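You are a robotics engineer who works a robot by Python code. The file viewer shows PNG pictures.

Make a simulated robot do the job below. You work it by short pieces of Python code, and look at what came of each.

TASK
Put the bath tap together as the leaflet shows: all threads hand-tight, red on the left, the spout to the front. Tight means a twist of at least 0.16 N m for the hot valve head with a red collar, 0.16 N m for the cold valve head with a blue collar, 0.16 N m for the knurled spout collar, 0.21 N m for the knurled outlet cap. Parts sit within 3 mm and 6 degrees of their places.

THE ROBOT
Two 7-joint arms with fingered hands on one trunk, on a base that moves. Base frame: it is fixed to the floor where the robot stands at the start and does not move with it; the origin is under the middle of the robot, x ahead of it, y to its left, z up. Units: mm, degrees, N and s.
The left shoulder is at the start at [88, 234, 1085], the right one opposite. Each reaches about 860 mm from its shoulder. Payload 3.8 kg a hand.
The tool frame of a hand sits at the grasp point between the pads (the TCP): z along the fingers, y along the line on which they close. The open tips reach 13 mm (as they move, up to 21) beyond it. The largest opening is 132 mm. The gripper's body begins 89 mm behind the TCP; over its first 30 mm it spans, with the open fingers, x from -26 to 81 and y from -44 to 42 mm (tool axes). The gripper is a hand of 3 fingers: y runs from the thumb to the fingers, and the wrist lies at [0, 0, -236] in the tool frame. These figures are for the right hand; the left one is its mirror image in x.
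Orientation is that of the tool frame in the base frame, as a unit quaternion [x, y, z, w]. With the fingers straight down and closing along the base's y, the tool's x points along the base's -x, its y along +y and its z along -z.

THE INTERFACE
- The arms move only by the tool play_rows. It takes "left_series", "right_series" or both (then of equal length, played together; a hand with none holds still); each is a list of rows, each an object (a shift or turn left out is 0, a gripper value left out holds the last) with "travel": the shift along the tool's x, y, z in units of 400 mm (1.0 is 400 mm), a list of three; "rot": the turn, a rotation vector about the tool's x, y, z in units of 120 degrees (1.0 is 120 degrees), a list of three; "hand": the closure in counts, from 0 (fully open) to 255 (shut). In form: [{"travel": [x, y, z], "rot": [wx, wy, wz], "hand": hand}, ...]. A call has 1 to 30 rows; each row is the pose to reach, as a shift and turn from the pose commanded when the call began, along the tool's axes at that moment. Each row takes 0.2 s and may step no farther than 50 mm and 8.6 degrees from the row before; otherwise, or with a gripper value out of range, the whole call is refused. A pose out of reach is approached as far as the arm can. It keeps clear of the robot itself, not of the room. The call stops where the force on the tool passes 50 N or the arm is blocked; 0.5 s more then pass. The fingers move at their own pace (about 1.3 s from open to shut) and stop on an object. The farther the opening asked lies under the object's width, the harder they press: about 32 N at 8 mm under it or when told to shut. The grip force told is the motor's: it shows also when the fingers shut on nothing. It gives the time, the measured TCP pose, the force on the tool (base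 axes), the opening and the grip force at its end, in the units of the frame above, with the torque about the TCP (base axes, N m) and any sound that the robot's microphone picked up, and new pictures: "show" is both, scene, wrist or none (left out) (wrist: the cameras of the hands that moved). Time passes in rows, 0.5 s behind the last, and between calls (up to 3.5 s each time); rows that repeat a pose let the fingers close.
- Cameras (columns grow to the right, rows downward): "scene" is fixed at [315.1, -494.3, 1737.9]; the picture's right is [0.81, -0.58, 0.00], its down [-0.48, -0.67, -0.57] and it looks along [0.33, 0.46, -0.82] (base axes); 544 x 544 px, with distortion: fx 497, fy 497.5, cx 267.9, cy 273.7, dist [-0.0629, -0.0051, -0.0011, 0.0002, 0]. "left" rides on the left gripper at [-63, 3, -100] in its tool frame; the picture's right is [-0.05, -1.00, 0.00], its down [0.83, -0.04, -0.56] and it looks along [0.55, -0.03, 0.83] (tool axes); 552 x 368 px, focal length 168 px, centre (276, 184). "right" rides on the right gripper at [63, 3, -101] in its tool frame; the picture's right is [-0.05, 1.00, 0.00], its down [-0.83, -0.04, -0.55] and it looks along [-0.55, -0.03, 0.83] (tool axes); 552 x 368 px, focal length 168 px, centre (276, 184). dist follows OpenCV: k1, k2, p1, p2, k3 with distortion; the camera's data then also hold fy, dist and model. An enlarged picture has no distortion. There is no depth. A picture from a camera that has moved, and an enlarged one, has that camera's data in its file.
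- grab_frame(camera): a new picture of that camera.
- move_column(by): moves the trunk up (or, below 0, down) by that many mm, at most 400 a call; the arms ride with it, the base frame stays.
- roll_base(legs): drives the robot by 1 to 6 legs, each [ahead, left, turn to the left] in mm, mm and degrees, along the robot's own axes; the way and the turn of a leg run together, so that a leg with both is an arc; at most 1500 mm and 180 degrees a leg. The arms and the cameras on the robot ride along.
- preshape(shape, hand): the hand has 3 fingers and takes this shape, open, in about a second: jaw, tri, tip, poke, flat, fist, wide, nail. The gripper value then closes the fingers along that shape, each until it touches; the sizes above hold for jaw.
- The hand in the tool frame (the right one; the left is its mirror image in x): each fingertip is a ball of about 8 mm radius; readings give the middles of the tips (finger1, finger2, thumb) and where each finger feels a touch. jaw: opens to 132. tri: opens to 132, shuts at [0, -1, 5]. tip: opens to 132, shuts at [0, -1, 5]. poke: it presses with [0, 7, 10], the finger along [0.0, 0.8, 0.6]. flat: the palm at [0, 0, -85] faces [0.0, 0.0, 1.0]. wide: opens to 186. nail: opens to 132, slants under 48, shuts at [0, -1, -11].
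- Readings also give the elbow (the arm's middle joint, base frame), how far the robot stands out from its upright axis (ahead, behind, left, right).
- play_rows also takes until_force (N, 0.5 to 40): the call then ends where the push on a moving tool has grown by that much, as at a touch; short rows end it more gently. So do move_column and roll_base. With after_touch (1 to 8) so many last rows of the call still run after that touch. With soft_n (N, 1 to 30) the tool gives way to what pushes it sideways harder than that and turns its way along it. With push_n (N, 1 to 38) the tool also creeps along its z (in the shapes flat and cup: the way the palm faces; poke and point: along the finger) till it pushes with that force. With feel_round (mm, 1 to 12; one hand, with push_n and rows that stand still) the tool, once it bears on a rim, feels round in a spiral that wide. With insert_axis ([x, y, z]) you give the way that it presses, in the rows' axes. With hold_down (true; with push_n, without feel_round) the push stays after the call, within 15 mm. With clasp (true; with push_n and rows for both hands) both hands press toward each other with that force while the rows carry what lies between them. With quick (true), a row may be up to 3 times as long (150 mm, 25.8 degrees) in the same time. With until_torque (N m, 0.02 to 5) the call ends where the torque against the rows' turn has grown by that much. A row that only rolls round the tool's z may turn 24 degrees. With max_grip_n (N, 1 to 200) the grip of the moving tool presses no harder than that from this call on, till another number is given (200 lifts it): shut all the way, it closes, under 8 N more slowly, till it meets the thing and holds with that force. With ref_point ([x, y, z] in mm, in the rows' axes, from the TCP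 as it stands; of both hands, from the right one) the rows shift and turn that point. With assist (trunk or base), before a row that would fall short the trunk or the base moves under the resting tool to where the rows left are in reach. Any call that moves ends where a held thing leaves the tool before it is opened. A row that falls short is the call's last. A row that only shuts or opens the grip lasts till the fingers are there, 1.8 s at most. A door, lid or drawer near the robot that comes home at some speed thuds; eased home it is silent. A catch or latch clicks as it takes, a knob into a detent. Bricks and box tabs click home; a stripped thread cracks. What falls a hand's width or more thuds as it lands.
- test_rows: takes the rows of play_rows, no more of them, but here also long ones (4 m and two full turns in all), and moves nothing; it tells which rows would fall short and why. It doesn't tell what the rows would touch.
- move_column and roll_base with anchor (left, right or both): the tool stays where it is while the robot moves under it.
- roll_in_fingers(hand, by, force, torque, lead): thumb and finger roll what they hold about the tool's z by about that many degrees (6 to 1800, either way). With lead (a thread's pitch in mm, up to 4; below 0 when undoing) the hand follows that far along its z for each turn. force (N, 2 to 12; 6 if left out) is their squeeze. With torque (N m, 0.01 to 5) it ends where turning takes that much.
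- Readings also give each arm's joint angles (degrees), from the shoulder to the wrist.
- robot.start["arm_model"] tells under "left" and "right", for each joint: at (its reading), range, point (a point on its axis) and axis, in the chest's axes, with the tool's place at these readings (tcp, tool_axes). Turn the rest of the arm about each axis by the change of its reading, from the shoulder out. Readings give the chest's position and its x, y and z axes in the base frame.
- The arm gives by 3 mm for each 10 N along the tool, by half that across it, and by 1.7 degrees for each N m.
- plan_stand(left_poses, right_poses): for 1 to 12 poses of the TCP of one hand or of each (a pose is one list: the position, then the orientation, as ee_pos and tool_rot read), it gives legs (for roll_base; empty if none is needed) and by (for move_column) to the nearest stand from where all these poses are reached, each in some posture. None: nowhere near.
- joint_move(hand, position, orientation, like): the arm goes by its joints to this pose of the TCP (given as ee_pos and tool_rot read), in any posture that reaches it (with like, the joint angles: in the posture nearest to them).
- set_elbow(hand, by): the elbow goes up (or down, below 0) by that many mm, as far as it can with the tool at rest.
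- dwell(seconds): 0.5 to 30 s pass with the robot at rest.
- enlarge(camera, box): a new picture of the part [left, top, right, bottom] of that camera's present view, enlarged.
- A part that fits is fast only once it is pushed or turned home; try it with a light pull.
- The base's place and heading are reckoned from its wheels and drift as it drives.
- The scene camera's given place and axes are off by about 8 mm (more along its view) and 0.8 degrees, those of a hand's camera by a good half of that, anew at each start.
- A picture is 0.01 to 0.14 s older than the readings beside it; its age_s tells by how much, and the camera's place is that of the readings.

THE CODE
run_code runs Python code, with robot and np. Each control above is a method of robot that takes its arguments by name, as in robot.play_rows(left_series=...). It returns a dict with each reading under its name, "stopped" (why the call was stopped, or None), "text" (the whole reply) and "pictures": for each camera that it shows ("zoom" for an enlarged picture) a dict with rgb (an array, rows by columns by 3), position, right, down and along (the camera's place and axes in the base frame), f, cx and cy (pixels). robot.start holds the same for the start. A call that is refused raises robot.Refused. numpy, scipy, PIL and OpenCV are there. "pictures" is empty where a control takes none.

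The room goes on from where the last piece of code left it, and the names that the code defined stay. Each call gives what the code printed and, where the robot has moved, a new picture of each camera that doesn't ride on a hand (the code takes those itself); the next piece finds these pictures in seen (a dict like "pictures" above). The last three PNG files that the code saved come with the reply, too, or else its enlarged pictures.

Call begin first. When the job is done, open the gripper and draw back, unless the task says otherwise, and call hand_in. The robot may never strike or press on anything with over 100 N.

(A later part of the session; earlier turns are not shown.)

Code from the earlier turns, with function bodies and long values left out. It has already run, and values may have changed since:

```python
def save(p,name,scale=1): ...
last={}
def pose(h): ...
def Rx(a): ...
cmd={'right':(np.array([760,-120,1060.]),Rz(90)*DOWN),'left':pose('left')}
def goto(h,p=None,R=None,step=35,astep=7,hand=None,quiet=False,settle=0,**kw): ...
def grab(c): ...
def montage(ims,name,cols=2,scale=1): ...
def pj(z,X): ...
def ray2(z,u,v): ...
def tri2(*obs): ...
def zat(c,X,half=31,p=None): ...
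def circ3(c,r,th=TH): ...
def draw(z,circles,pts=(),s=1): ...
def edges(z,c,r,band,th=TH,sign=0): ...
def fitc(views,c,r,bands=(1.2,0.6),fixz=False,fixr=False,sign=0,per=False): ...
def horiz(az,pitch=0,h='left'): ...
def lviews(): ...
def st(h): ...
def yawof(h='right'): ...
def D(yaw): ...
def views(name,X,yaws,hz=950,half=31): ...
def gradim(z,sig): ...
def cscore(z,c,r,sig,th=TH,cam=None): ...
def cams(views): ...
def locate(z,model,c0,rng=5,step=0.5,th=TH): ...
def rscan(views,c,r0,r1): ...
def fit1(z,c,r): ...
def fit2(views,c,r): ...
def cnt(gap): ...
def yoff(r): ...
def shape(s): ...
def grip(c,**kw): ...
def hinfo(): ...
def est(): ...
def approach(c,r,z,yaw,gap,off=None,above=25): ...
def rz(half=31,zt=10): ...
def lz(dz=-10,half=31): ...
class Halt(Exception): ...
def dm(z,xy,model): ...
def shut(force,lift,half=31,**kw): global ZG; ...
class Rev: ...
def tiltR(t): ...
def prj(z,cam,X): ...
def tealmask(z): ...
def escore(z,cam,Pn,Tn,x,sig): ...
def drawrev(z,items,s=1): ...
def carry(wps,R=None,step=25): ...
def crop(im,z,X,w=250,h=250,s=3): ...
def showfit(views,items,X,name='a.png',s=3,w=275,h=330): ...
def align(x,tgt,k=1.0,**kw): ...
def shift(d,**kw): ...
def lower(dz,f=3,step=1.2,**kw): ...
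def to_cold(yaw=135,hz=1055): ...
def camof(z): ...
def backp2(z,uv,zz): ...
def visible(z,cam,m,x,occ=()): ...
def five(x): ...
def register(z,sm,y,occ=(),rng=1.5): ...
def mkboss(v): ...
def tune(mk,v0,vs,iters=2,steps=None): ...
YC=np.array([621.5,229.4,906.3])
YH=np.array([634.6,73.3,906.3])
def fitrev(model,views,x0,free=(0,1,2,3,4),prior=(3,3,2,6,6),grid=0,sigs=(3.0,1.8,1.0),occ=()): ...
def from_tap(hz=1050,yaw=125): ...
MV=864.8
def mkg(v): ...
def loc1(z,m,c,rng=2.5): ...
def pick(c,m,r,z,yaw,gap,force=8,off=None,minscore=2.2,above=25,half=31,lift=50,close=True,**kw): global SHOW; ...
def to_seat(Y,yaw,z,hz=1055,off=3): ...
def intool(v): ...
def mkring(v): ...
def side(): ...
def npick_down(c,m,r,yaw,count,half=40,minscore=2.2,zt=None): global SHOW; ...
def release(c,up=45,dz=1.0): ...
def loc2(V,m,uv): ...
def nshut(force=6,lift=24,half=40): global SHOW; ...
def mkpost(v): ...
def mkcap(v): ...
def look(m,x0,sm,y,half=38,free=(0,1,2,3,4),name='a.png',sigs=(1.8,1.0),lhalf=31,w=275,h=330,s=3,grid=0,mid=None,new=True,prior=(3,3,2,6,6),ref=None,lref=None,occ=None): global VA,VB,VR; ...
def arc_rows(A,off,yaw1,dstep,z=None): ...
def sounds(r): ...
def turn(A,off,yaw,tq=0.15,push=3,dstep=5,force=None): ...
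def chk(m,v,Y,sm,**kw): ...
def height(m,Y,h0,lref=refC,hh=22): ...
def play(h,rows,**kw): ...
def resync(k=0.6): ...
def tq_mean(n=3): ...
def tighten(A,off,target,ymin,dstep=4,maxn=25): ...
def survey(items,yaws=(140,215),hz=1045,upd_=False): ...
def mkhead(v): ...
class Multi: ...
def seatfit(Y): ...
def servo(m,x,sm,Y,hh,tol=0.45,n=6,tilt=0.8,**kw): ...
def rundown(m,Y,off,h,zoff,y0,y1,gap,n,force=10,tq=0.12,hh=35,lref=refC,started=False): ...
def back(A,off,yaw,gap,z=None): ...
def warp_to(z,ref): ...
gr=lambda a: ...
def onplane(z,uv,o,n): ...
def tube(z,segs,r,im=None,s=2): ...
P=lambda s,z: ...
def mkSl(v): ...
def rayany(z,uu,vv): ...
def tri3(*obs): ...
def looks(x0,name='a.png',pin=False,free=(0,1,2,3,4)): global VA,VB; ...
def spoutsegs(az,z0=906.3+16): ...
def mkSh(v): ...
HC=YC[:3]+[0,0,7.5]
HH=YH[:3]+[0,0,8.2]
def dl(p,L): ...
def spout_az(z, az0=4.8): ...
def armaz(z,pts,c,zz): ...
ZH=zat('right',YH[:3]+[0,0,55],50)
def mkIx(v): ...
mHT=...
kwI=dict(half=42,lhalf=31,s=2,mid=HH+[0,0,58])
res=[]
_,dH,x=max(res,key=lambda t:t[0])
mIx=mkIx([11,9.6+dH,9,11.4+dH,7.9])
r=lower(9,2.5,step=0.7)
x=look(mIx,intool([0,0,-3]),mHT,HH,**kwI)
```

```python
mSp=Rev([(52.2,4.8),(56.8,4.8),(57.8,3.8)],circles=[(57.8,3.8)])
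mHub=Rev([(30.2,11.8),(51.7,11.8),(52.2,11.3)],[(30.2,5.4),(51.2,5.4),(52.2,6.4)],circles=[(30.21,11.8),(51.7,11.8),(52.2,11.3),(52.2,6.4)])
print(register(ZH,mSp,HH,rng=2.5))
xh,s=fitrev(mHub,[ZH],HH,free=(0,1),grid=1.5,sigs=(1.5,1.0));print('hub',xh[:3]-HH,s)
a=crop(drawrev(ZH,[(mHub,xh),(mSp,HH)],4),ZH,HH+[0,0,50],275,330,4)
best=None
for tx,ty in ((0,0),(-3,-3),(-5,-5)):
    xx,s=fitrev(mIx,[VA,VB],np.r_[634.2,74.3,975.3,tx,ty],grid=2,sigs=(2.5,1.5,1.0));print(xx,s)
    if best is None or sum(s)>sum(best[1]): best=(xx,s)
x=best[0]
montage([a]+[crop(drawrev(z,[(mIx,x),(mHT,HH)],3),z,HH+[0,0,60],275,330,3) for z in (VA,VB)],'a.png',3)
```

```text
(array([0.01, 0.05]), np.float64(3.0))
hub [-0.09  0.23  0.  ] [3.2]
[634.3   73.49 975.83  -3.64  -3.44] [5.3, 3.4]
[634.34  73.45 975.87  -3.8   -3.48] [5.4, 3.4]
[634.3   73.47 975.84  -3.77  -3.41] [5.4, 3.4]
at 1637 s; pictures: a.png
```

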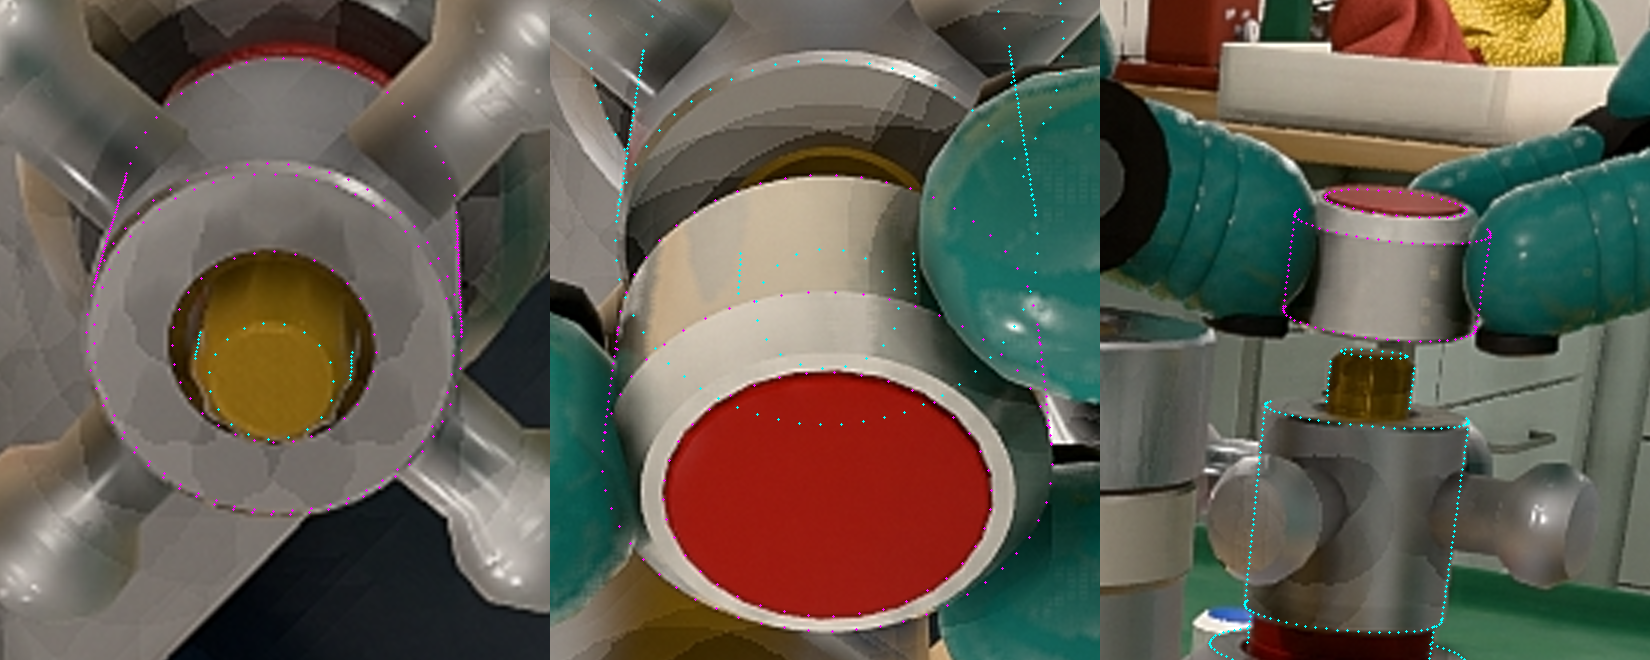

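```python
def mkHub(v):
    r,c,ri,c2=v
    return Rev([(30.2,r),(52.2-c,r),(52.2,r-c)],[(30.2,ri),(52.2-c2,ri),(52.2,ri+c2)],circles=[(30.21,r),(52.2-c,r),(52.2,r-c),(52.2,ri+c2)])
vHub=tune(mkHub,[11.9,0.7,5.4,1.0],[(ZH,xh[:3])],iters=2);r_,c_=vHub[:2]
mHT=Rev([(0,20.6),(16,20.2),(21.5,18.5),(25.6,15.55),(25.61,11),(30.2,11),(30.21,r_),(52.2-c_,r_),(52.2,r_-c_),(52.21,4.8),(56.8,4.8),(57.8,3.8)],circles=[(25.6,15.55),(30.21,r_),(52.2-c_,r_),(52.2,r_-c_),(57.8,3.8)])
register.__defaults__=((),2.25)
align(x,x[:3]+[0,0,1],1.0,until_force=3)
x=look(mIx,np.r_[x[:3]+[0,0,1],0,0],mHT,HH,**kwI)
x=servo(mIx,x,mHT,HH,60.5,tol=0.4,n=4,tilt=0.6,**kwI);st('right')
```

```text
[12.   0.5  5.5  1. ] 3.440965759965497
[12.   0.5  5.5  1. ] 3.451225418006151
part [634.64  74.26 979.08  -5.39  -1.52] [3.3, 1.8] in tool [ 1.12  0.93 -3.41] | reg [([-0.54, 0.92], 2.0), ([-0.05, -1.11], 2.6)] | d [ 0.04  0.96 64.58]
part [636.51  72.24 976.46   2.64   0.63] [4.0, 3.5] in tool [ 1.95  0.79 -5.38] | reg [([-0.65, 1.04], 1.7), ([-0.08, -0.88], 2.7)] | d [ 1.91 -1.06 61.96]
NOTE cmd-meas [ 0.39  0.25 -4.19] stops so far: 1
part [634.69  73.81 974.81   3.62   0.89] [4.6, 3.1] in tool [ 1.34  0.34 -4.37] | reg [([0.27, 0.79], 1.8), ([-0.03, -1.05], 2.7)] | d [ 0.09  0.51 60.31]
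part [633.48  74.67 974.62   4.3    0.61] [4.8, 3.1] in tool [ 1.02  0.14 -3.98] | reg [([-0.27, 0.35], 1.9), ([-0.03, -1.07], 2.7)] | d [-1.12  1.37 60.12]
NOTE cmd-meas [-0.74 -0.97 -3.81] stops so far: 1
part [634.97  72.69 975.56   3.93   0.51] [4.5, 3.2] in tool [ 1.5   0.19 -4.6 ] | reg [([-0.69, 0.43], 1.9), ([-0.11, -0.92], 2.7)] | d [ 0.37 -0.61 61.06]
right p [634.4  75.3 973. ] ypr [139.84  -6.56  -0.9 ] F [0.3, 1.2, 0.3] T [0.03, 0.02, 0.0] gap 13.2 gf 4.9 q [ 77  59 -60 113 -87  89  50]
at 1642 s; pictures: scene, a.png
```

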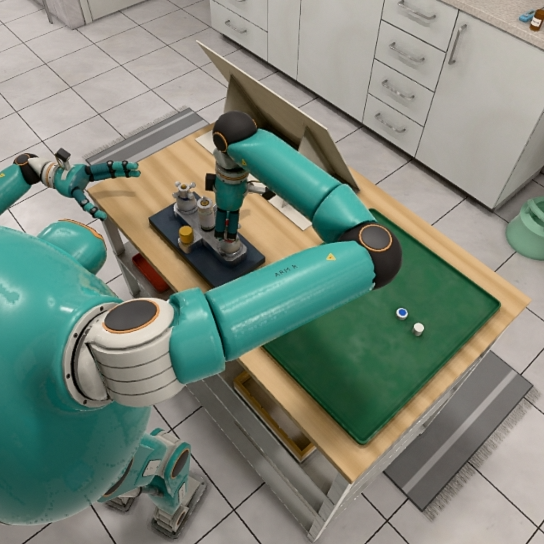

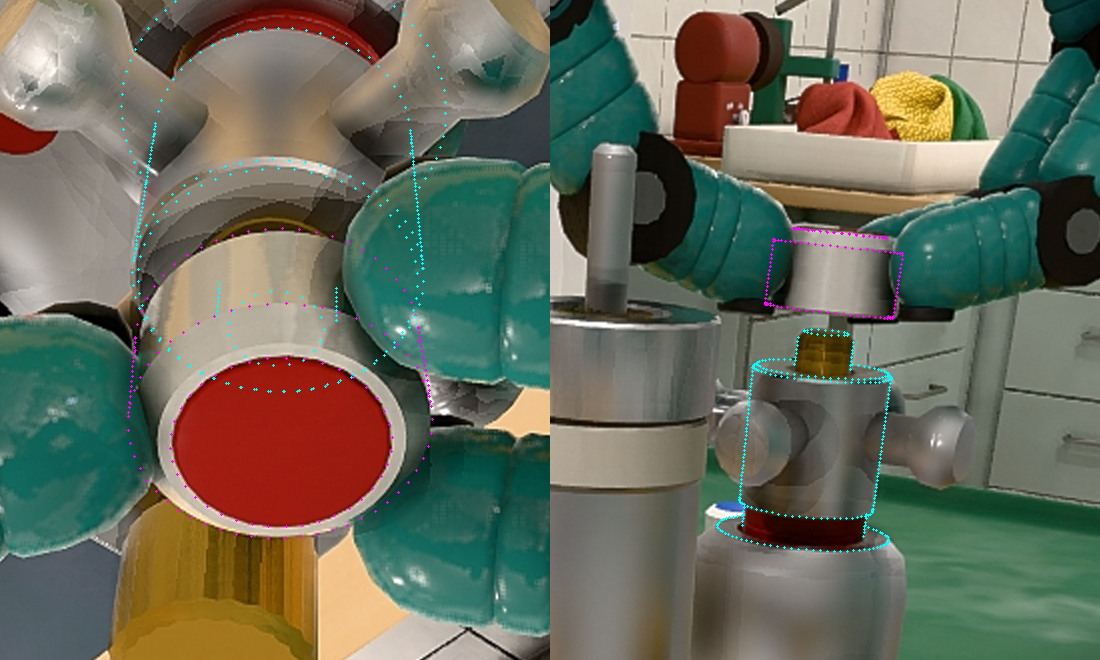

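```python
print(resync(1.0),cmd['right'][0],pose('right')[0])
align(x,HH+[0,0,61.5],0.9,until_force=3)
x=look(mIx,np.r_[HH+[0,0,61.5],0,0],mHT,HH,**kwI);st('right');print(cmd['right'][0])
```

```text
[0.22 0.91 3.36] [633.89  75.24 972.55] [634.4  75.3 973. ]
part [633.55  73.92 975.72   0.98   0.39] [5.3, 3.2] in tool [ 0.62  0.14 -3.49] | reg [([-1.05, 1.07], 2.1), ([-0.09, -1.09], 2.7)] | d [-1.05  0.62 61.22]
right p [632.5  76.4 973. ] ypr [139.56  -3.83   1.53] F [-0.2, -0.3, -0.7] T [0.02, 0.0, 0.01] gap 13.2 gf 4.8 q [ 79  57 -62 111 -87  92  51] 
[633.54  75.66 972.82]
at 1643 s; pictures: scene, a.png
```

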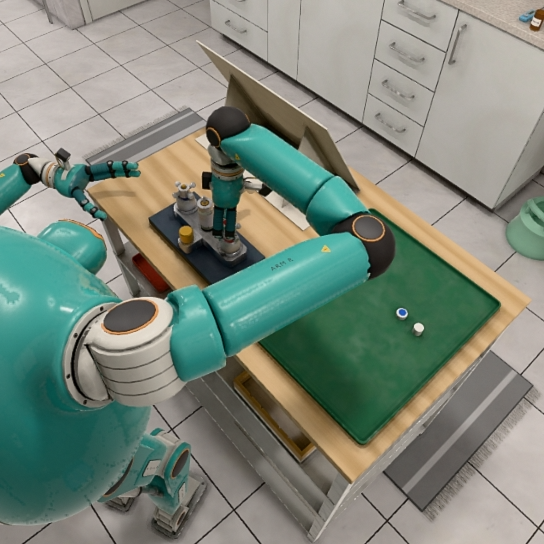

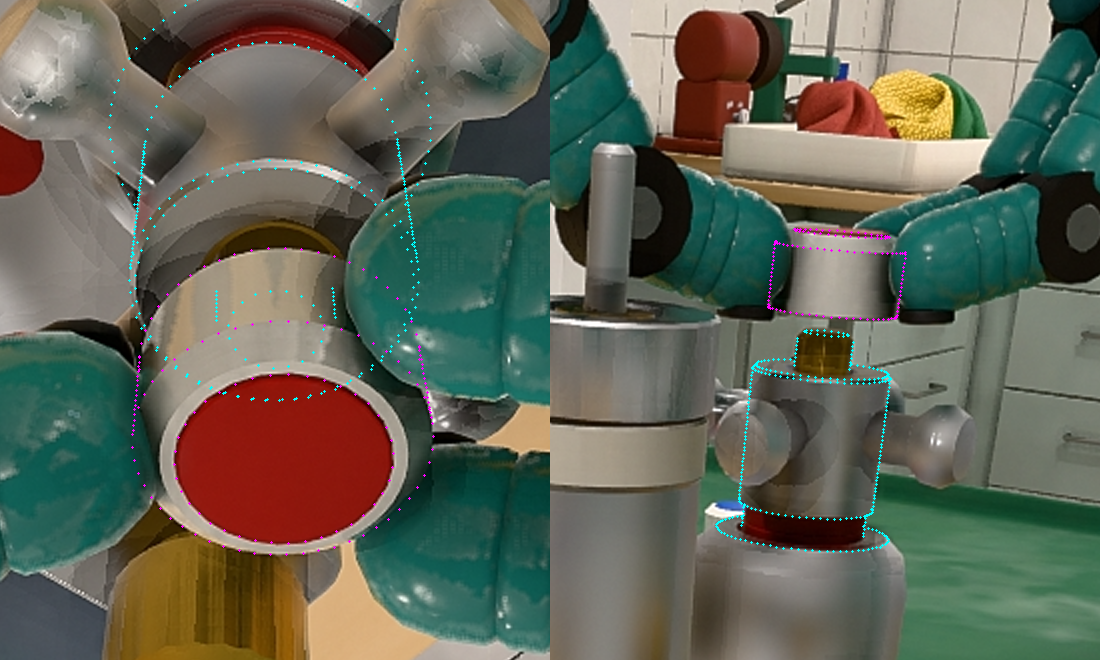

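```python
x=servo(mIx,x,mHT,HH,59.5,tol=0.4,n=5,tilt=0,**kwI);st('right');print(cmd['right'][0])
```

```text
part [634.29  73.87 973.66   0.37   0.71] [5.3, 3.3] in tool [ 0.04 -0.11 -3.07] | reg [([-0.94, 0.74], 2.2), ([-0.05, -0.99], 2.7)] | d [-0.31  0.57 59.16]
part [635.05  73.46 974.5    1.24   1.47] [4.4, 3.2] in tool [ 0.29 -0.1  -3.74] | reg [([-0.8, 0.75], 2.0), ([-0.09, -0.99], 2.7)] | d [ 0.45  0.16 60.  ]
part [634.26  73.68 973.67  -0.39   1.17] [5.2, 3.2] in tool [ 0.43  0.13 -3.59] | reg [([-0.65, 1.36], 2.1), ([-0.05, -0.97], 2.7)] | d [-0.34  0.38 59.17]
part [634.22  72.84 973.38   1.75   1.02] [4.5, 3.4] in tool [-0.47 -0.3  -2.59] | reg [([-1.15, 0.93], 2.3), ([-0.08, -0.91], 2.7)] | d [-0.38 -0.46 58.88]
part [635.05  73.14 974.66  -0.03   1.05] [5.3, 3.2] in tool [ 0.37  0.04 -3.61] | reg [([-0.52, 0.69], 2.2), ([-0.08, -0.94], 2.7)] | d [ 0.45 -0.16 60.16]
right p [634.2  74.3 971.4] ypr [139.56  -3.83   1.53] F [0.3, 0.5, 1.0] T [-0.01, 0.02, 0.03] gap 13.5 gf 4.9 q [ 78  57 -62 111 -87  92  50] 
[634.96  74.62 971.62]
at 1647 s; pictures: scene, a.png
```

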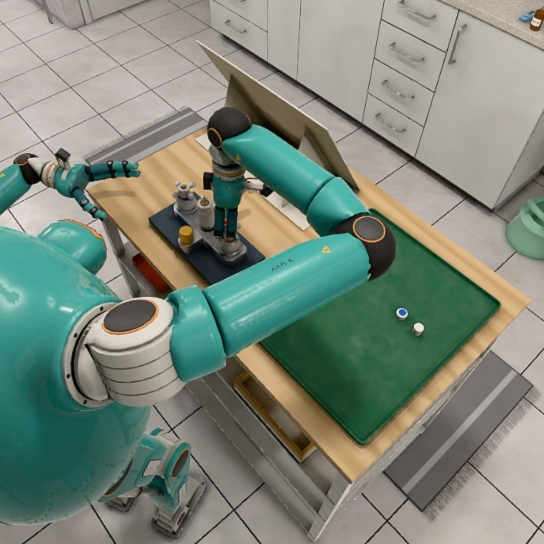

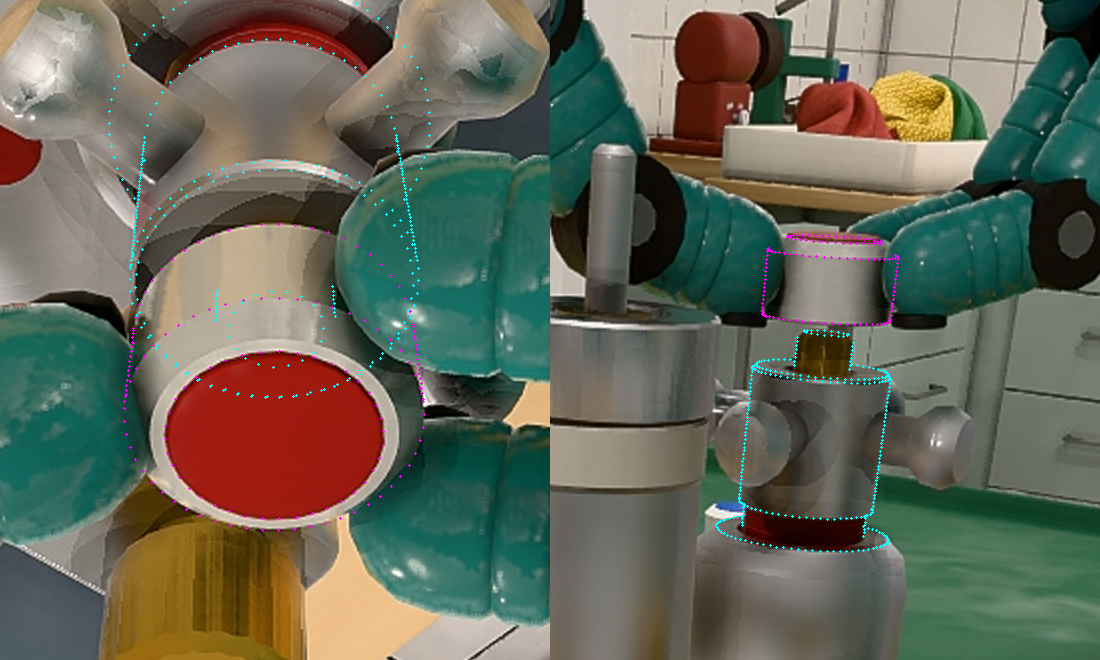

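```python
def creep(steps,fmax=2.5):
    for d in steps:
        r=shift([0,0,-d],step=0.8,settle=3);F=last['right_force'];print(round(cmd['right'][0][2],1),F,last['right_wrist_torque']);sounds(r)
        if F[2]>fmax: return False
    return True
ok=creep([2.6,1.2,1.2,1.2])
x=look(mIx,intool([0.2,0,-3.4]),mHT,HH,**kwI);hinfo()
```

```text
969.0 [0.3, -0.3, -0.2] [-0.03, -0.03, 0.0]
967.8 [0.1, 0.1, -0.9] [0.01, 0.03, 0.02]
966.6 [1.2, 0.1, -1.0] [0.02, -0.01, 0.02]
965.4 [-0.2, 1.2, -0.3] [0.01, 0.0, -0.03]
part [635.14  72.83 968.82  -1.58   0.2 ] [5.2, 3.3] in tool [ 0.59  0.23 -3.53] | reg [([-0.67, 0.41], 2.4), ([-0.15, -0.99], 2.7)] | d [ 0.54 -0.47 54.32]
  tips [[12.2, 13.9, -10.4], [-11.9, 14.2, -10.9], [-0.3, -17.1, -11.7]] touch ['right_touch: [[6.9, 8.9, -8.9], [-7.0, 9.7, -7.1], [0.2, -10.2, -12.3]]'] gap 13.0 gf 4.6
at 1652 s; pictures: scene, a.png
```

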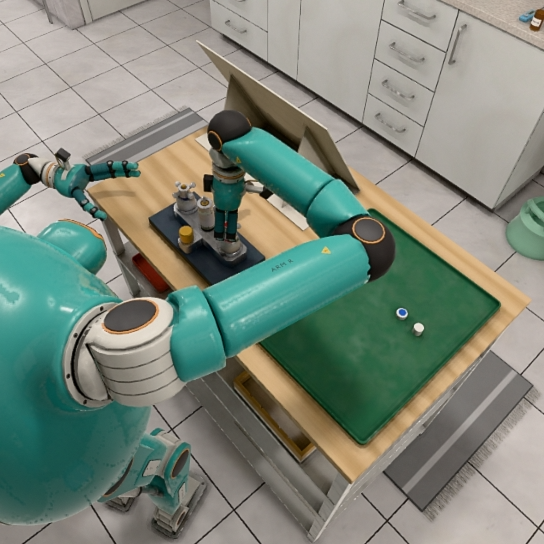

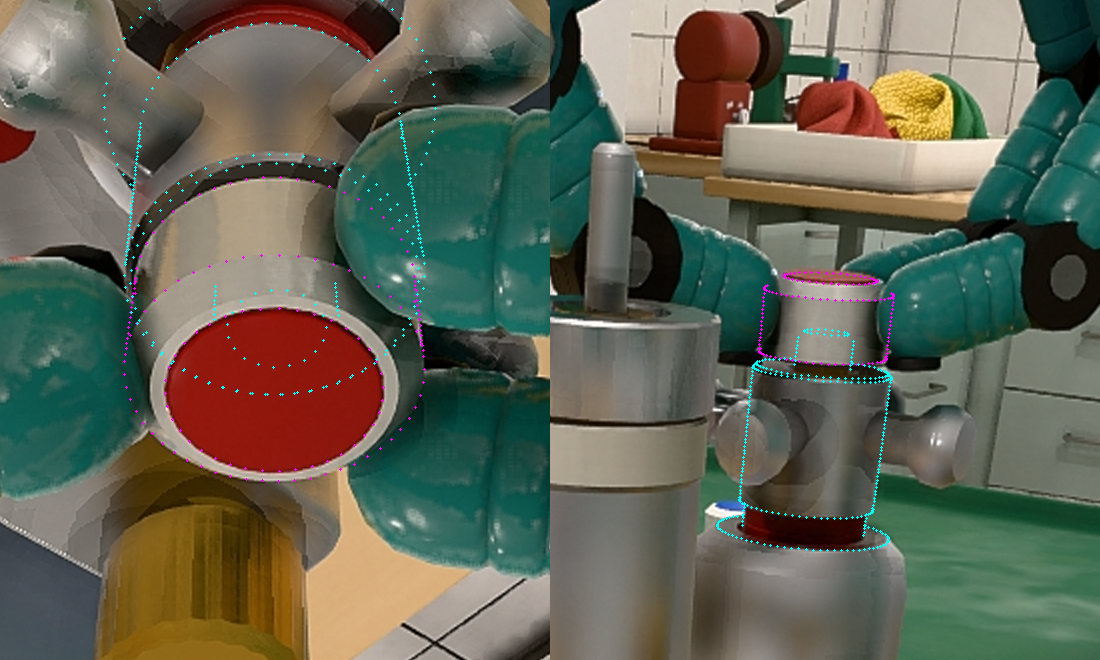

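```python
ok=creep([1.2,0.8,0.8,0.6],2.0);hinfo()
x=look(mIx,intool([0.4,0.1,-3.5]),mHT,HH,**kwI)
grip(200);play('right',[{'hand':200}]);hinfo();st('right')
shift([0,0,30],until_force=4);goto('right',[635,73,1010],D(139.8),settle=2,quiet=True)
x=look(mIx,HH+[0,0,52.3],mHT,HH,name='b.png',**kwI)
```

```text
964.2 [0.3, 0.5, 0.4] [0.03, 0.02, 0.02]
963.4 [-0.3, 0.3, 2.0] [-0.01, -0.01, -0.03]
962.6 [-1.5, 0.6, 2.7] [-0.01, -0.01, -0.02]
  tips [[12.2, 13.9, -10.4], [-11.9, 14.2, -10.9], [-0.3, -17.1, -11.7]] touch ['right_touch: [[8.6, 8.7, -7.9], [-6.9, 8.6, -6.6], [0.5, -9.9, -10.2]]'] gap 13.2 gf 5.0
part [635.    73.54 966.61   3.67   0.87] [3.6, 3.5] in tool [ 0.07 -0.09 -3.72] | reg [([-0.59, 1.17], 2.5), ([-0.07, -1.01], 2.6)] | d [ 0.4   0.24 52.11]
  tips [[12.5, 23.6, -10.9], [-11.0, 21.8, -11.0], [0.0, -24.4, -11.7]] touch [] gap 28.2 gf 0.1
right p [633.5  74.9 963.6] ypr [139.56  -3.83   1.53] F [0.0, -0.4, -0.9] T [0.01, 0.0, 0.0] gap 28.2 gf 0.1 q [ 78  57 -62 111 -88  92  50] 
part [635.25  72.9  966.75  -0.46   0.05] [5.7, 3.4] in tool [-0.84 -0.71 42.4 ] | reg [([-0.44, 1.29], 2.8), ([-0.08, -0.64], 2.5)] | d [ 0.65 -0.4  52.25]
at 1659 s; pictures: scene, a.png, b.png
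```

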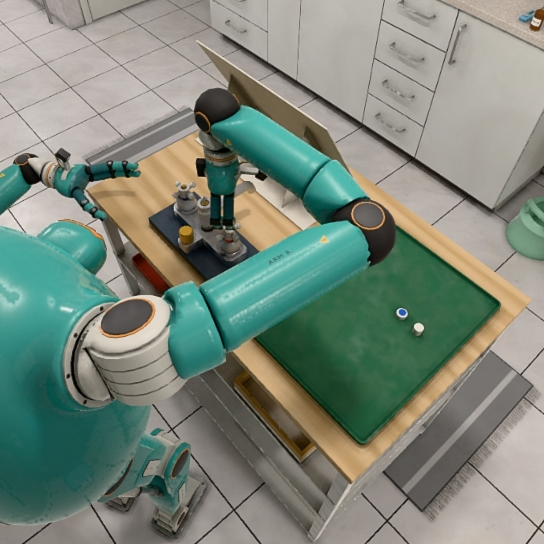

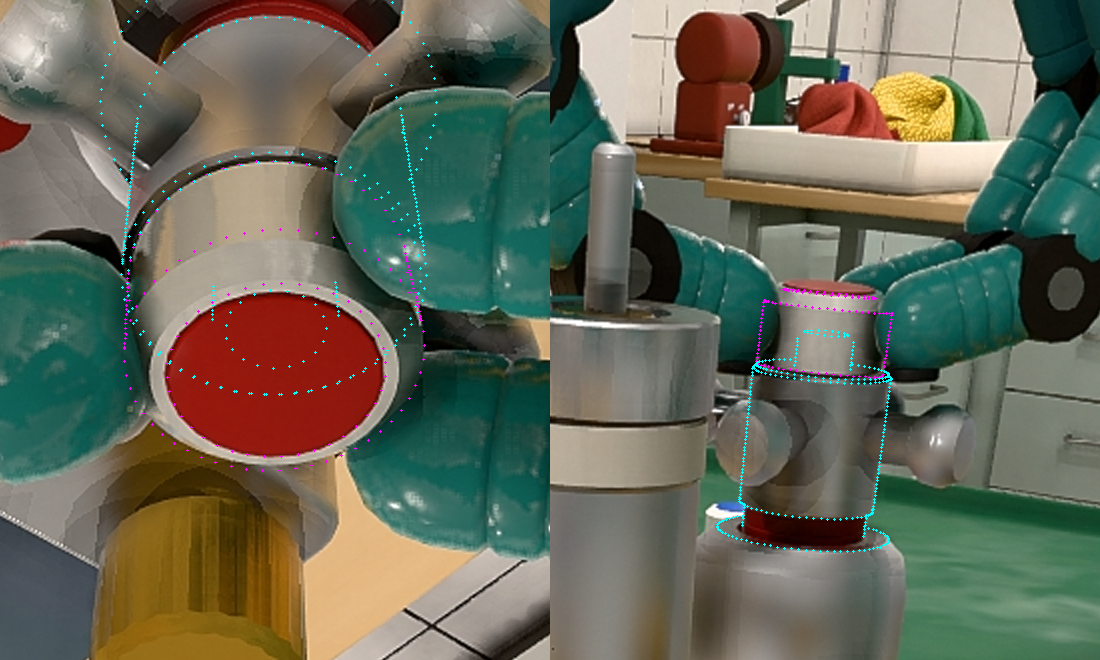

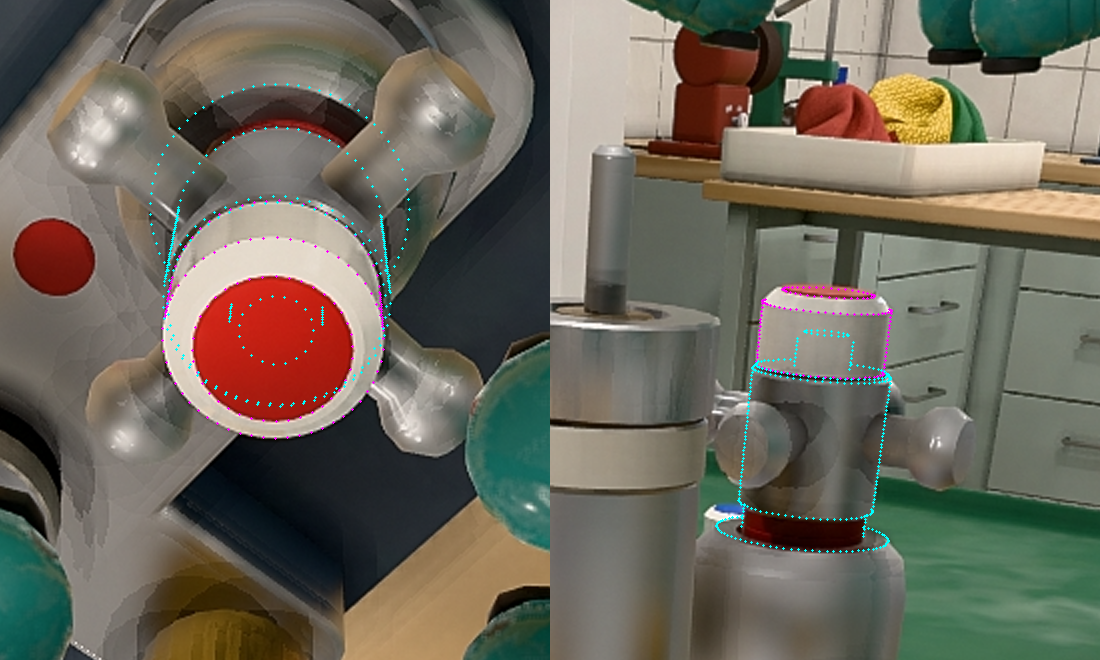

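```python
from_tap(1050,125)
goto('right',[833,-262,950],D(125),quiet=True)
shape('tip');grip(cnt(70))
VK=[];VBl=[]
for yaw in (170,10):
    goto('right',[833,-268,935],D(yaw),quiet=True,settle=2);g=grab('right')
    VK.append(zat('right',[833,-292,876],25,g));VBl.append(zat('right',[832.7,-243.7,872],25,g))
montage(VK+VBl,'a.png',2)
```

```text
at 1674 s; pictures: scene, a.png
```

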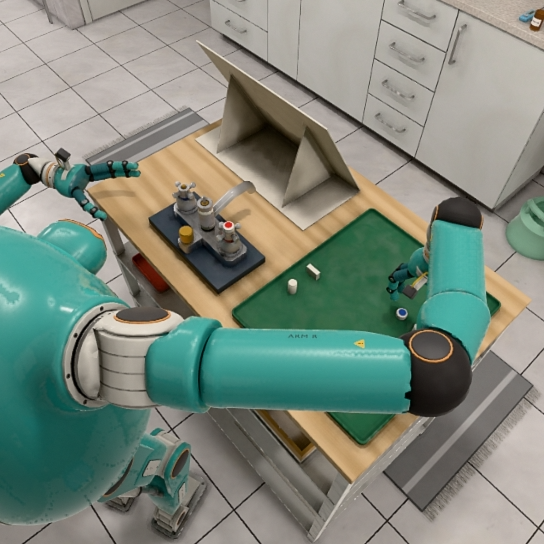

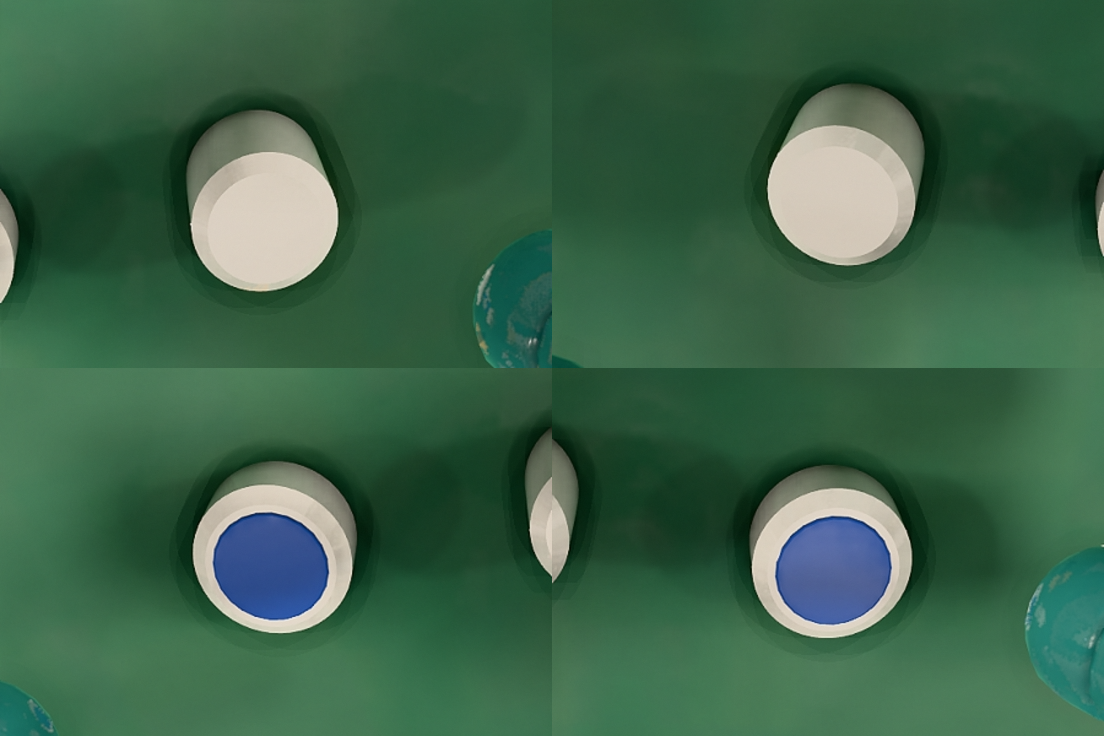

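```python
BC=loc2(VBl,mIx,(271,566-368))
c,e=tri2((VK[0],264,222),(VK[1],841-552,196));print(c,e)
f1=fit2(VK,c,10);print(f1);c=f1[0]
KN=np.r_[c[:2],MV]
def mkKn(v):
    r,h1,rt,H=v
    return Rev([(0,r),(h1,r),(H,rt)],circles=[(0,r),(h1,r),(H,rt)])
vKn=tune(mkKn,[f1[1],c[2]-MV,f1[1]-2,c[2]-MV+2],[(z,KN) for z in VK],iters=2);mKn=mkKn(vKn)
save({'rgb':np.hstack([drawrev(z,[(mKn,KN)],1) for z in VK])},'b.png')
for z in VK: z['dcam']=np.zeros(3)
goto('right',[BC[0],BC[1],940],D(92),quiet=True)
npick_down(BC,mIx,11,92,203,half=31)
```

```text
[(array([ 832.5 , -243.42]), 6.3), (array([ 833.04, -244.12]), 6.2)]
[ 831.07 -289.28  882.57] [0.38, 0.38]
(array([ 831.05, -289.22,  883.03]), 9.51, [0.37, 0.37], [6.3, 6.1])
[ 9.51 18.13  7.51 20.03] 5.087685023819967
[ 9.51 18.03  7.51 20.03] 5.128737623230695
 hover [0.35 0.28] 6.4 in tool [ 0.54  1.44 20.73]
 hover [0.26 0.56] 6.3 in tool [ 0.04  2.25 19.39]
right p [ 834.8 -244.9  862.4] ypr [91.78  0.08 -0.08] F [-1.2, -1.2, 1.2] T [0.03, 0.0, 0.0] gap 28.9 gf 0.1 q [ 52  87 -62  85 -86  71  38] stopped in row 17 (right hand): the force on the tool changed by as much as was asked; the commanded pose now 
 went down 22.8
  tips [[12.1, 21.8, -11.1], [-12.7, 21.6, -11.1], [0.9, -22.5, -12.5]] touch ['right_touch: [-, [-10.7, 16.8, -2.7], -]'] gap 28.9 gf 0.1
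 down [-0.32  0.44] 6.2 in tool [-1.1   2.67 -2.73]
at 1687 s; pictures: scene, b.png, a.png
```

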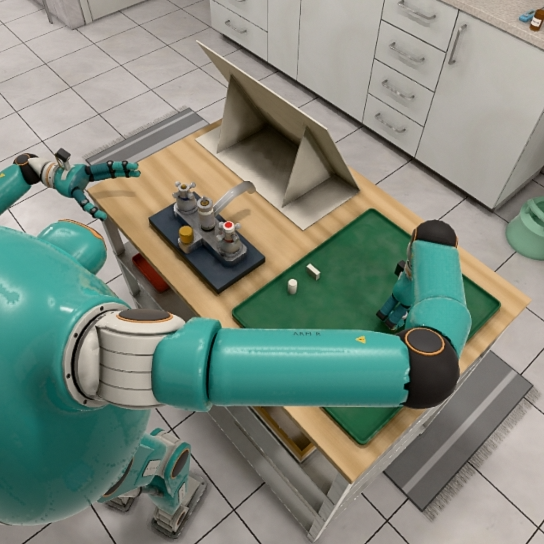

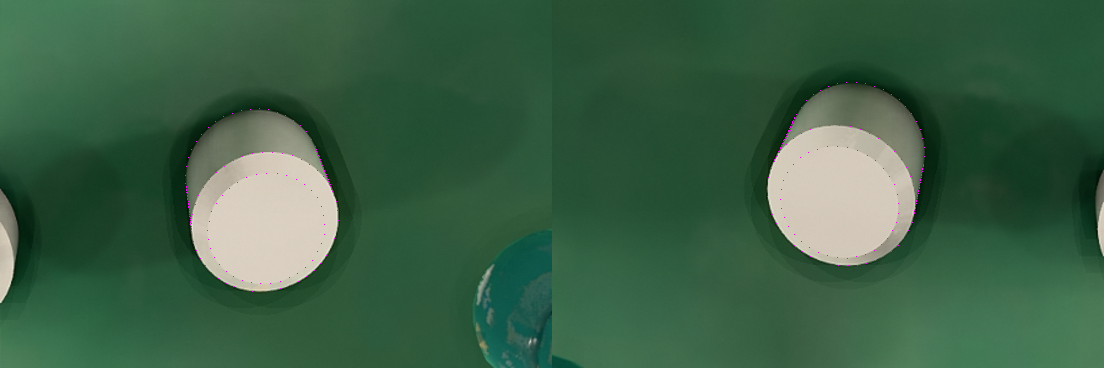

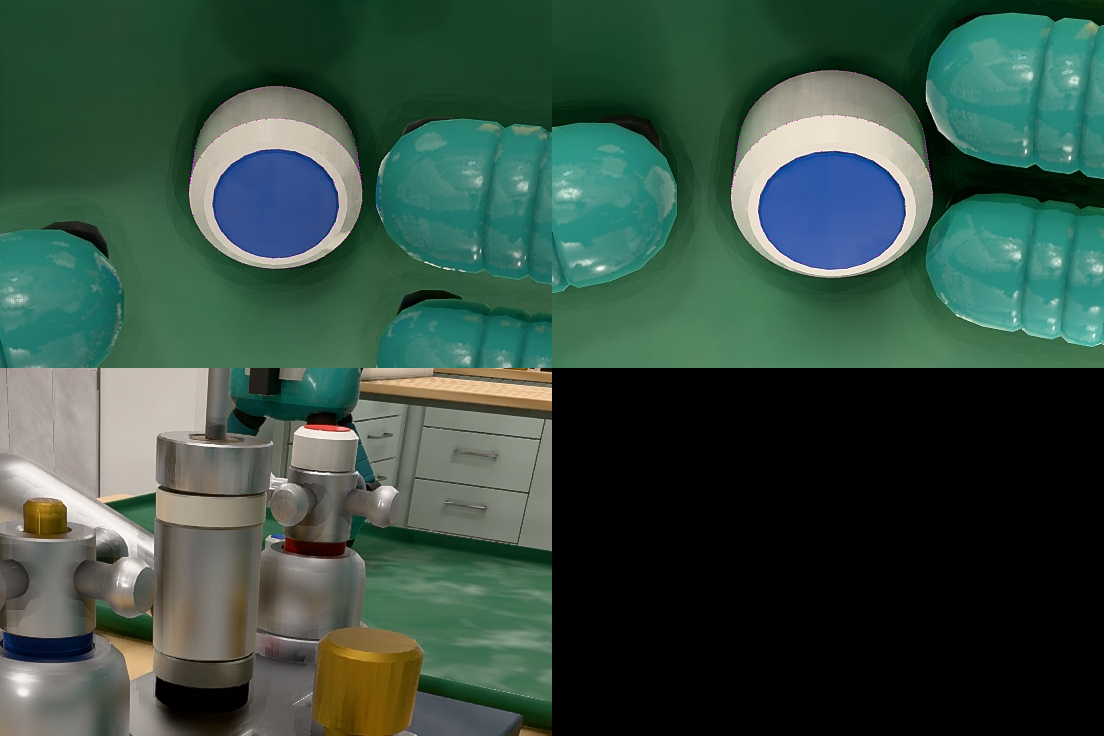

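```python
nshut(5,35,31)
assert 10<last['right_finger_gap']<24
to_seat(YC,139.8,980,off=0)
kwI=dict(half=42,lhalf=36,s=2,mid=HC+[0,0,58])
x=look(mIx,intool([0,0,-3]),mHT,HC,name='b.png',**kwI)
x=servo(mIx,x,mHT,HC,60,tol=0.45,n=5,tilt=0.4,name='b.png',**kwI);st('right')
```

```text
right p [ 836.7 -244.   864.6] ypr [91.79 -0.39 -0.9 ] F [0.4, -0.1, 0.4] T [0.01, -0.02, -0.02] gap 28.9 gf 0.1 q [ 52  87 -62  85 -86  70  38] 
right p [ 836.8 -243.1  863.3] ypr [91.79 -0.39 -0.9 ] F [0.4, 1.0, 4.5] T [-0.01, 0.01, 0.0] gap 13.2 gf 5.3 q [ 52  87 -62  85 -86  70  38] 
  tips [[12.6, 12.3, -11.5], [-12.4, 12.5, -10.6], [-0.2, -17.5, -12.0]] touch ['right_touch: [[6.9, 7.5, -6.5], [-6.8, 8.2, -6.9], [-0.5, -10.9, -11.3]]'] gap 13.2 gf 5.3
  tips [[12.5, 13.4, -9.7], [-12.2, 14.4, -9.8], [-0.8, -17.3, -12.2]] touch ['right_touch: [[7.1, 7.9, -8.0], [-7.3, 7.8, -8.6], [-0.4, -10.7, -10.9]]'] gap 12.9 gf 4.7
right p [619.4 228.2 979.7] ypr [139.91   0.18  -0.19] F [0.5, 0.3, 0.5] T [0.0, -0.01, -0.01] gap 12.2 gf 5.1 q [ 92  31 -70  84 -91  93  51] 
  tips [[11.9, 13.2, -10.7], [-12.1, 12.6, -9.6], [0.1, -17.4, -11.3]] touch ['right_touch: [[7.0, 7.5, -5.2], [-7.3, 8.5, -7.2], [-1.3, -11.1, -9.6]]'] gap 12.2 gf 5.1
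part [620.2  228.09 980.29   0.98   5.66] [3.7, 2.4] in tool [-0.24 -0.48 -0.98] | reg [([-0.76, 0.78], 2.4), ([0.23, -1.44], 3.1)] | d [-1.3  -1.31 66.49]
part [620.72 229.77 973.77   1.22   3.81] [3.4, 2.1] in tool [-0.59 -0.61 -0.55] | reg [([-0.83, 0.99], 2.4), ([0.28, -1.57], 2.9)] | d [-0.78  0.37 59.97]
part [621.03 228.03 974.13   2.46   1.22] [2.3, 2.5] in tool [-0.56  0.79 -1.5 ] | reg [([-1.33, 1.08], 2.3), ([0.29, -1.55], 3.0)] | d [-0.47 -1.37 60.33]
part [621.5  228.86 974.2    2.47   1.22] [2.3, 2.5] in tool [-0.6   0.82 -1.55] | reg [([-1.09, 0.78], 2.4), ([0.23, -1.58], 3.0)] | d [ 0.   -0.54 60.4 ]
part [621.57 230.49 973.1    2.22   2.1 ] [2.7, 2.0] in tool [-0.71  0.32 -0.93] | reg [([-0.93, 0.43], 2.3), ([0.31, -1.55], 2.9)] | d [ 0.07  1.09 59.3 ]
part [622.7  229.83 974.18   5.15  -1.28] [3.4, 2.1] in tool [-0.52 -0.69 -1.11] | reg [([-1.43, 0.78], 2.3), ([0.29, -1.56], 3.0)] | d [ 1.2   0.43 60.38]
right p [623.5 229.6 973.1] ypr [139.92   3.54  -1.66] F [0.1, 0.5, 0.2] T [0.05, 0.03, -0.01] gap 13.0 gf 4.4 q [ 93  30 -71  85 -93  93  53]
at 1708 s; pictures: scene, a.png, b.png
```

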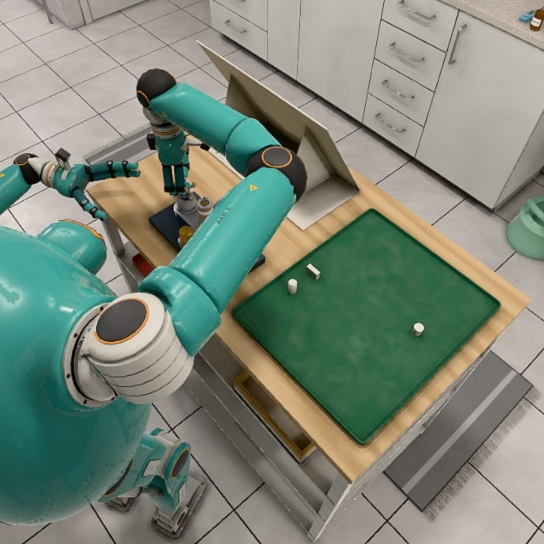

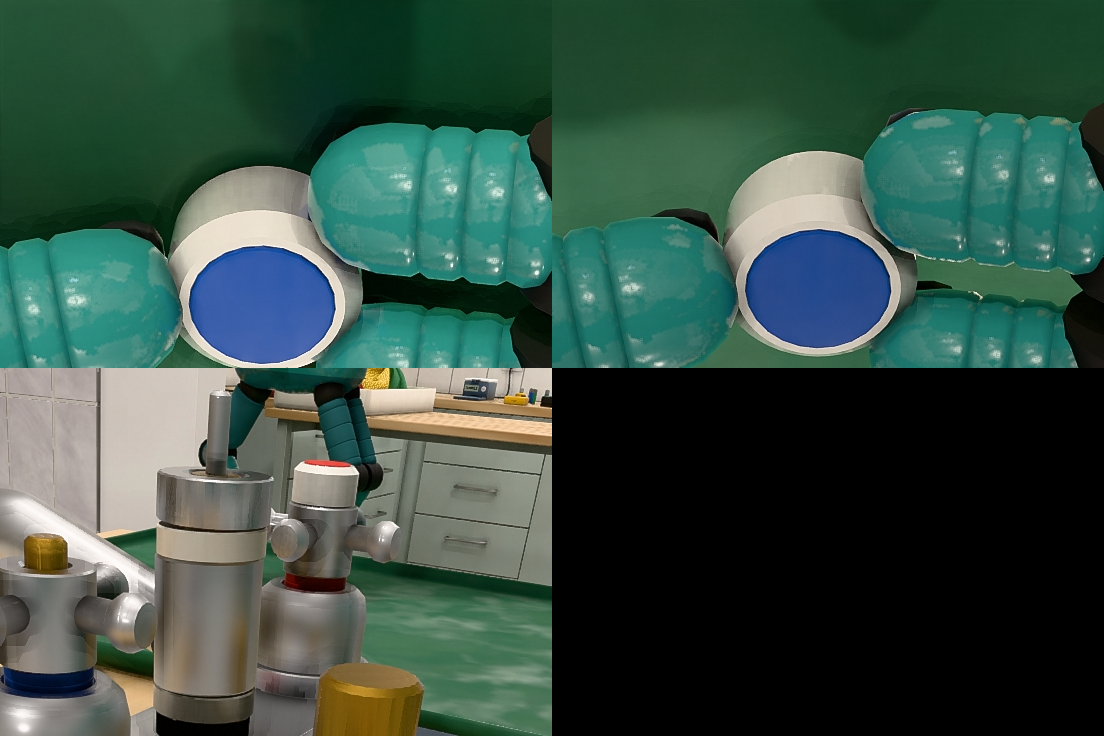

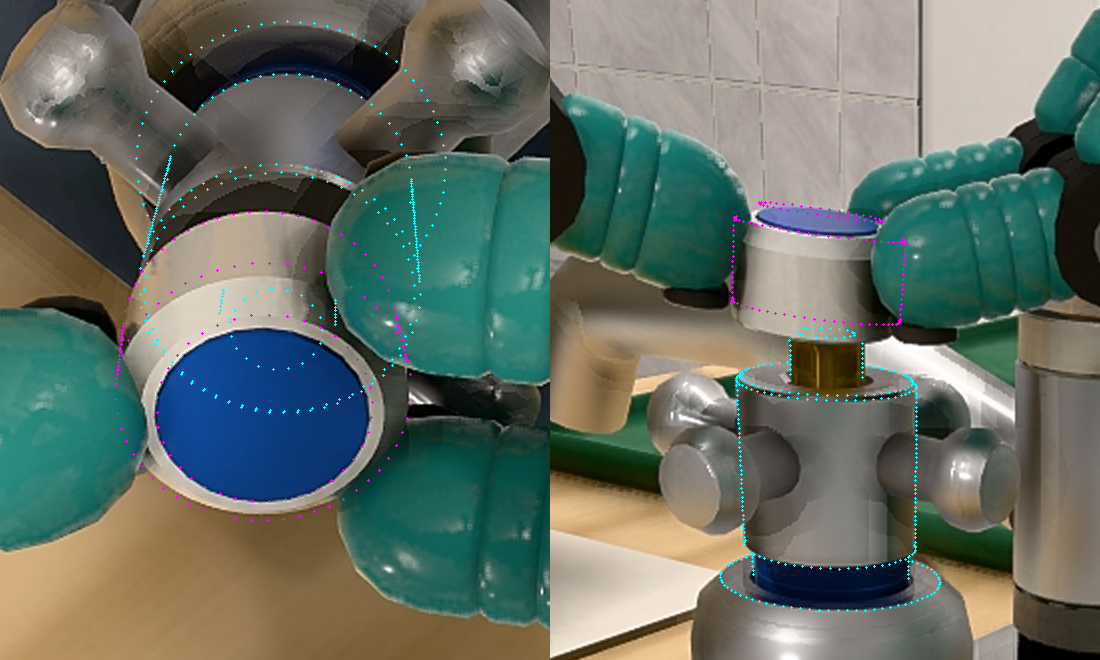

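```python
def look2(m,x0,sm,Y,name='a.png',**kw):
    x=look(m,x0,sm,Y,name=name,**kw);c=[]
    for dz in (0,-1.5,1.5):
        for t in ((0,0),(-4,-4),(4,4)):
            xx,s=fitrev(m,[VA,VB],np.r_[five(x0)[:3]+[0,0,dz],t],prior=(4,4,4,12,12),grid=1.5,sigs=(2.2,1.0),occ=[(sm,five(Y))]);c.append((sum(s),xx,s))
    _,x,s=max(c,key=lambda t:t[0]);print('  best',x,s,'d',x[:3]-Y[:3])
    mid=kw.get('mid');montage([crop(drawrev(z,[(m,x),(sm,Y)],2),z,mid,275,330,2) for z in(VA,VB)],name,2);return x
shift([0,0,3])
x=look2(mIx,np.r_[622,229.8,975.6,0,0],mHT,HC,**kwI)
```

```text
part [622.29 229.98 975.27  -0.06  -2.38] [4.7, 3.1] in tool [-1.06 -0.61  0.39] | reg [([-1.13, 1.6], 2.3), ([0.22, -1.45], 3.2)] | d [ 0.79  0.58 61.47]
  best [622.27 229.99 975.26  -0.06  -2.25] [4.7, 3.1] d [ 0.77  0.59 61.46]
at 1709 s; pictures: scene, a.png
```

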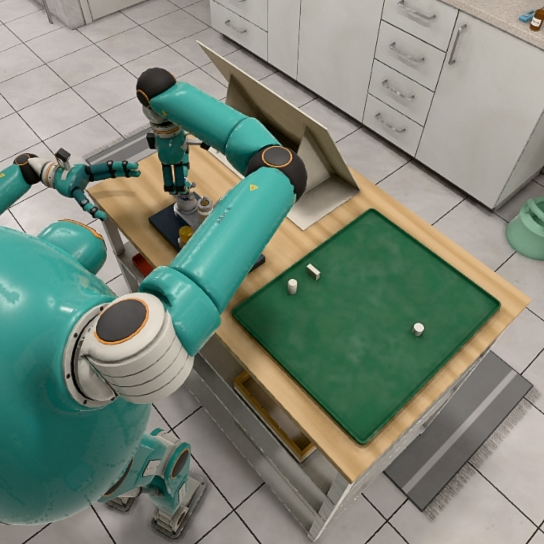

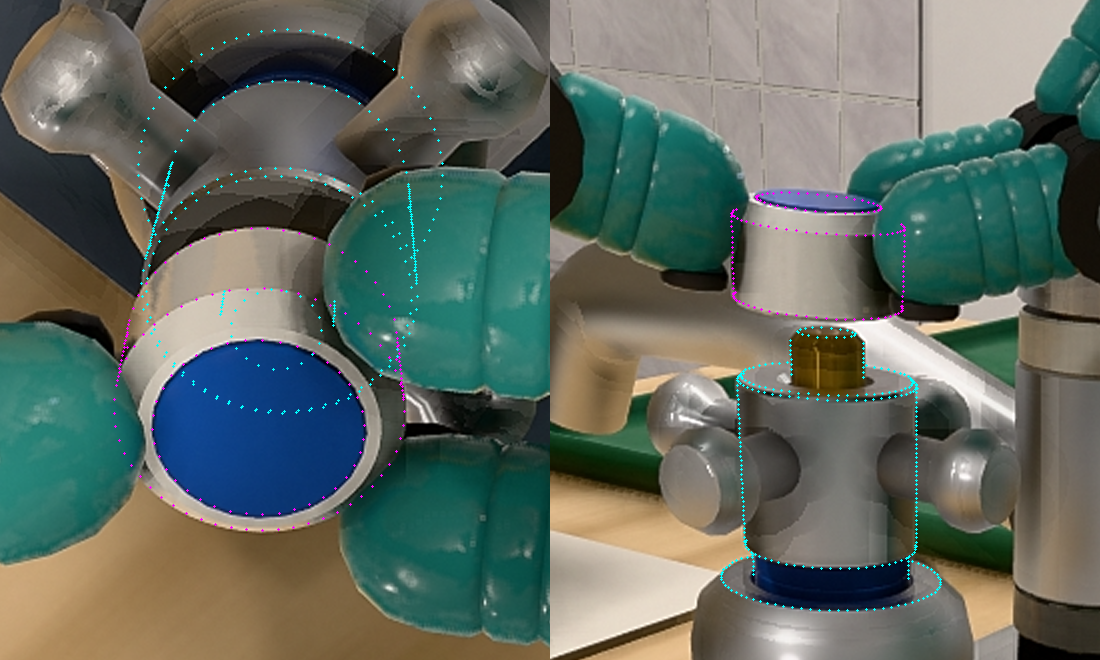

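```python
for i in range(4):
    g_=1.0 if i==0 else 0.65;t=x[:3]+g_*(HC+[0,0,60]-x[:3]);k=0.8 if i==0 else 0
    align(x,t,k,until_force=3)
    x=look2(mIx,np.r_[t,0,0],mHT,HC,**kwI)
    if np.linalg.norm(x[:2]-HC[:2])<0.45: break
st('right')
```

```text
part [622.12 230.09 974.73  -0.46  -0.95] [4.7, 3.0] in tool [-0.75 -0.56  0.03] | reg [([-0.78, 0.89], 2.3), ([0.3, -1.46], 3.1)] | d [ 0.62  0.69 60.93]
  best [622.   230.33 974.59   0.47  -0.72] [4.9, 2.9] d [ 0.5   0.93 60.79]
part [621.45 229.6  973.94  -0.05  -0.7 ] [4.9, 3.2] in tool [-0.9  -0.57  0.12] | reg [([-0.53, 0.78], 2.3), ([0.25, -1.5], 3.1)] | d [-0.05  0.2  60.14]
  best [621.45 229.62 973.93   0.01  -0.71] [4.9, 3.2] d [-0.05  0.22 60.13]
right p [621.9 228.8 974.2] ypr [139.86   2.23  -0.57] F [0.2, 0.1, -0.2] T [0.0, 0.02, -0.04] gap 13.0 gf 4.8 q [ 92  30 -71  84 -92  93  52]
at 1710 s; pictures: scene, a.png
```

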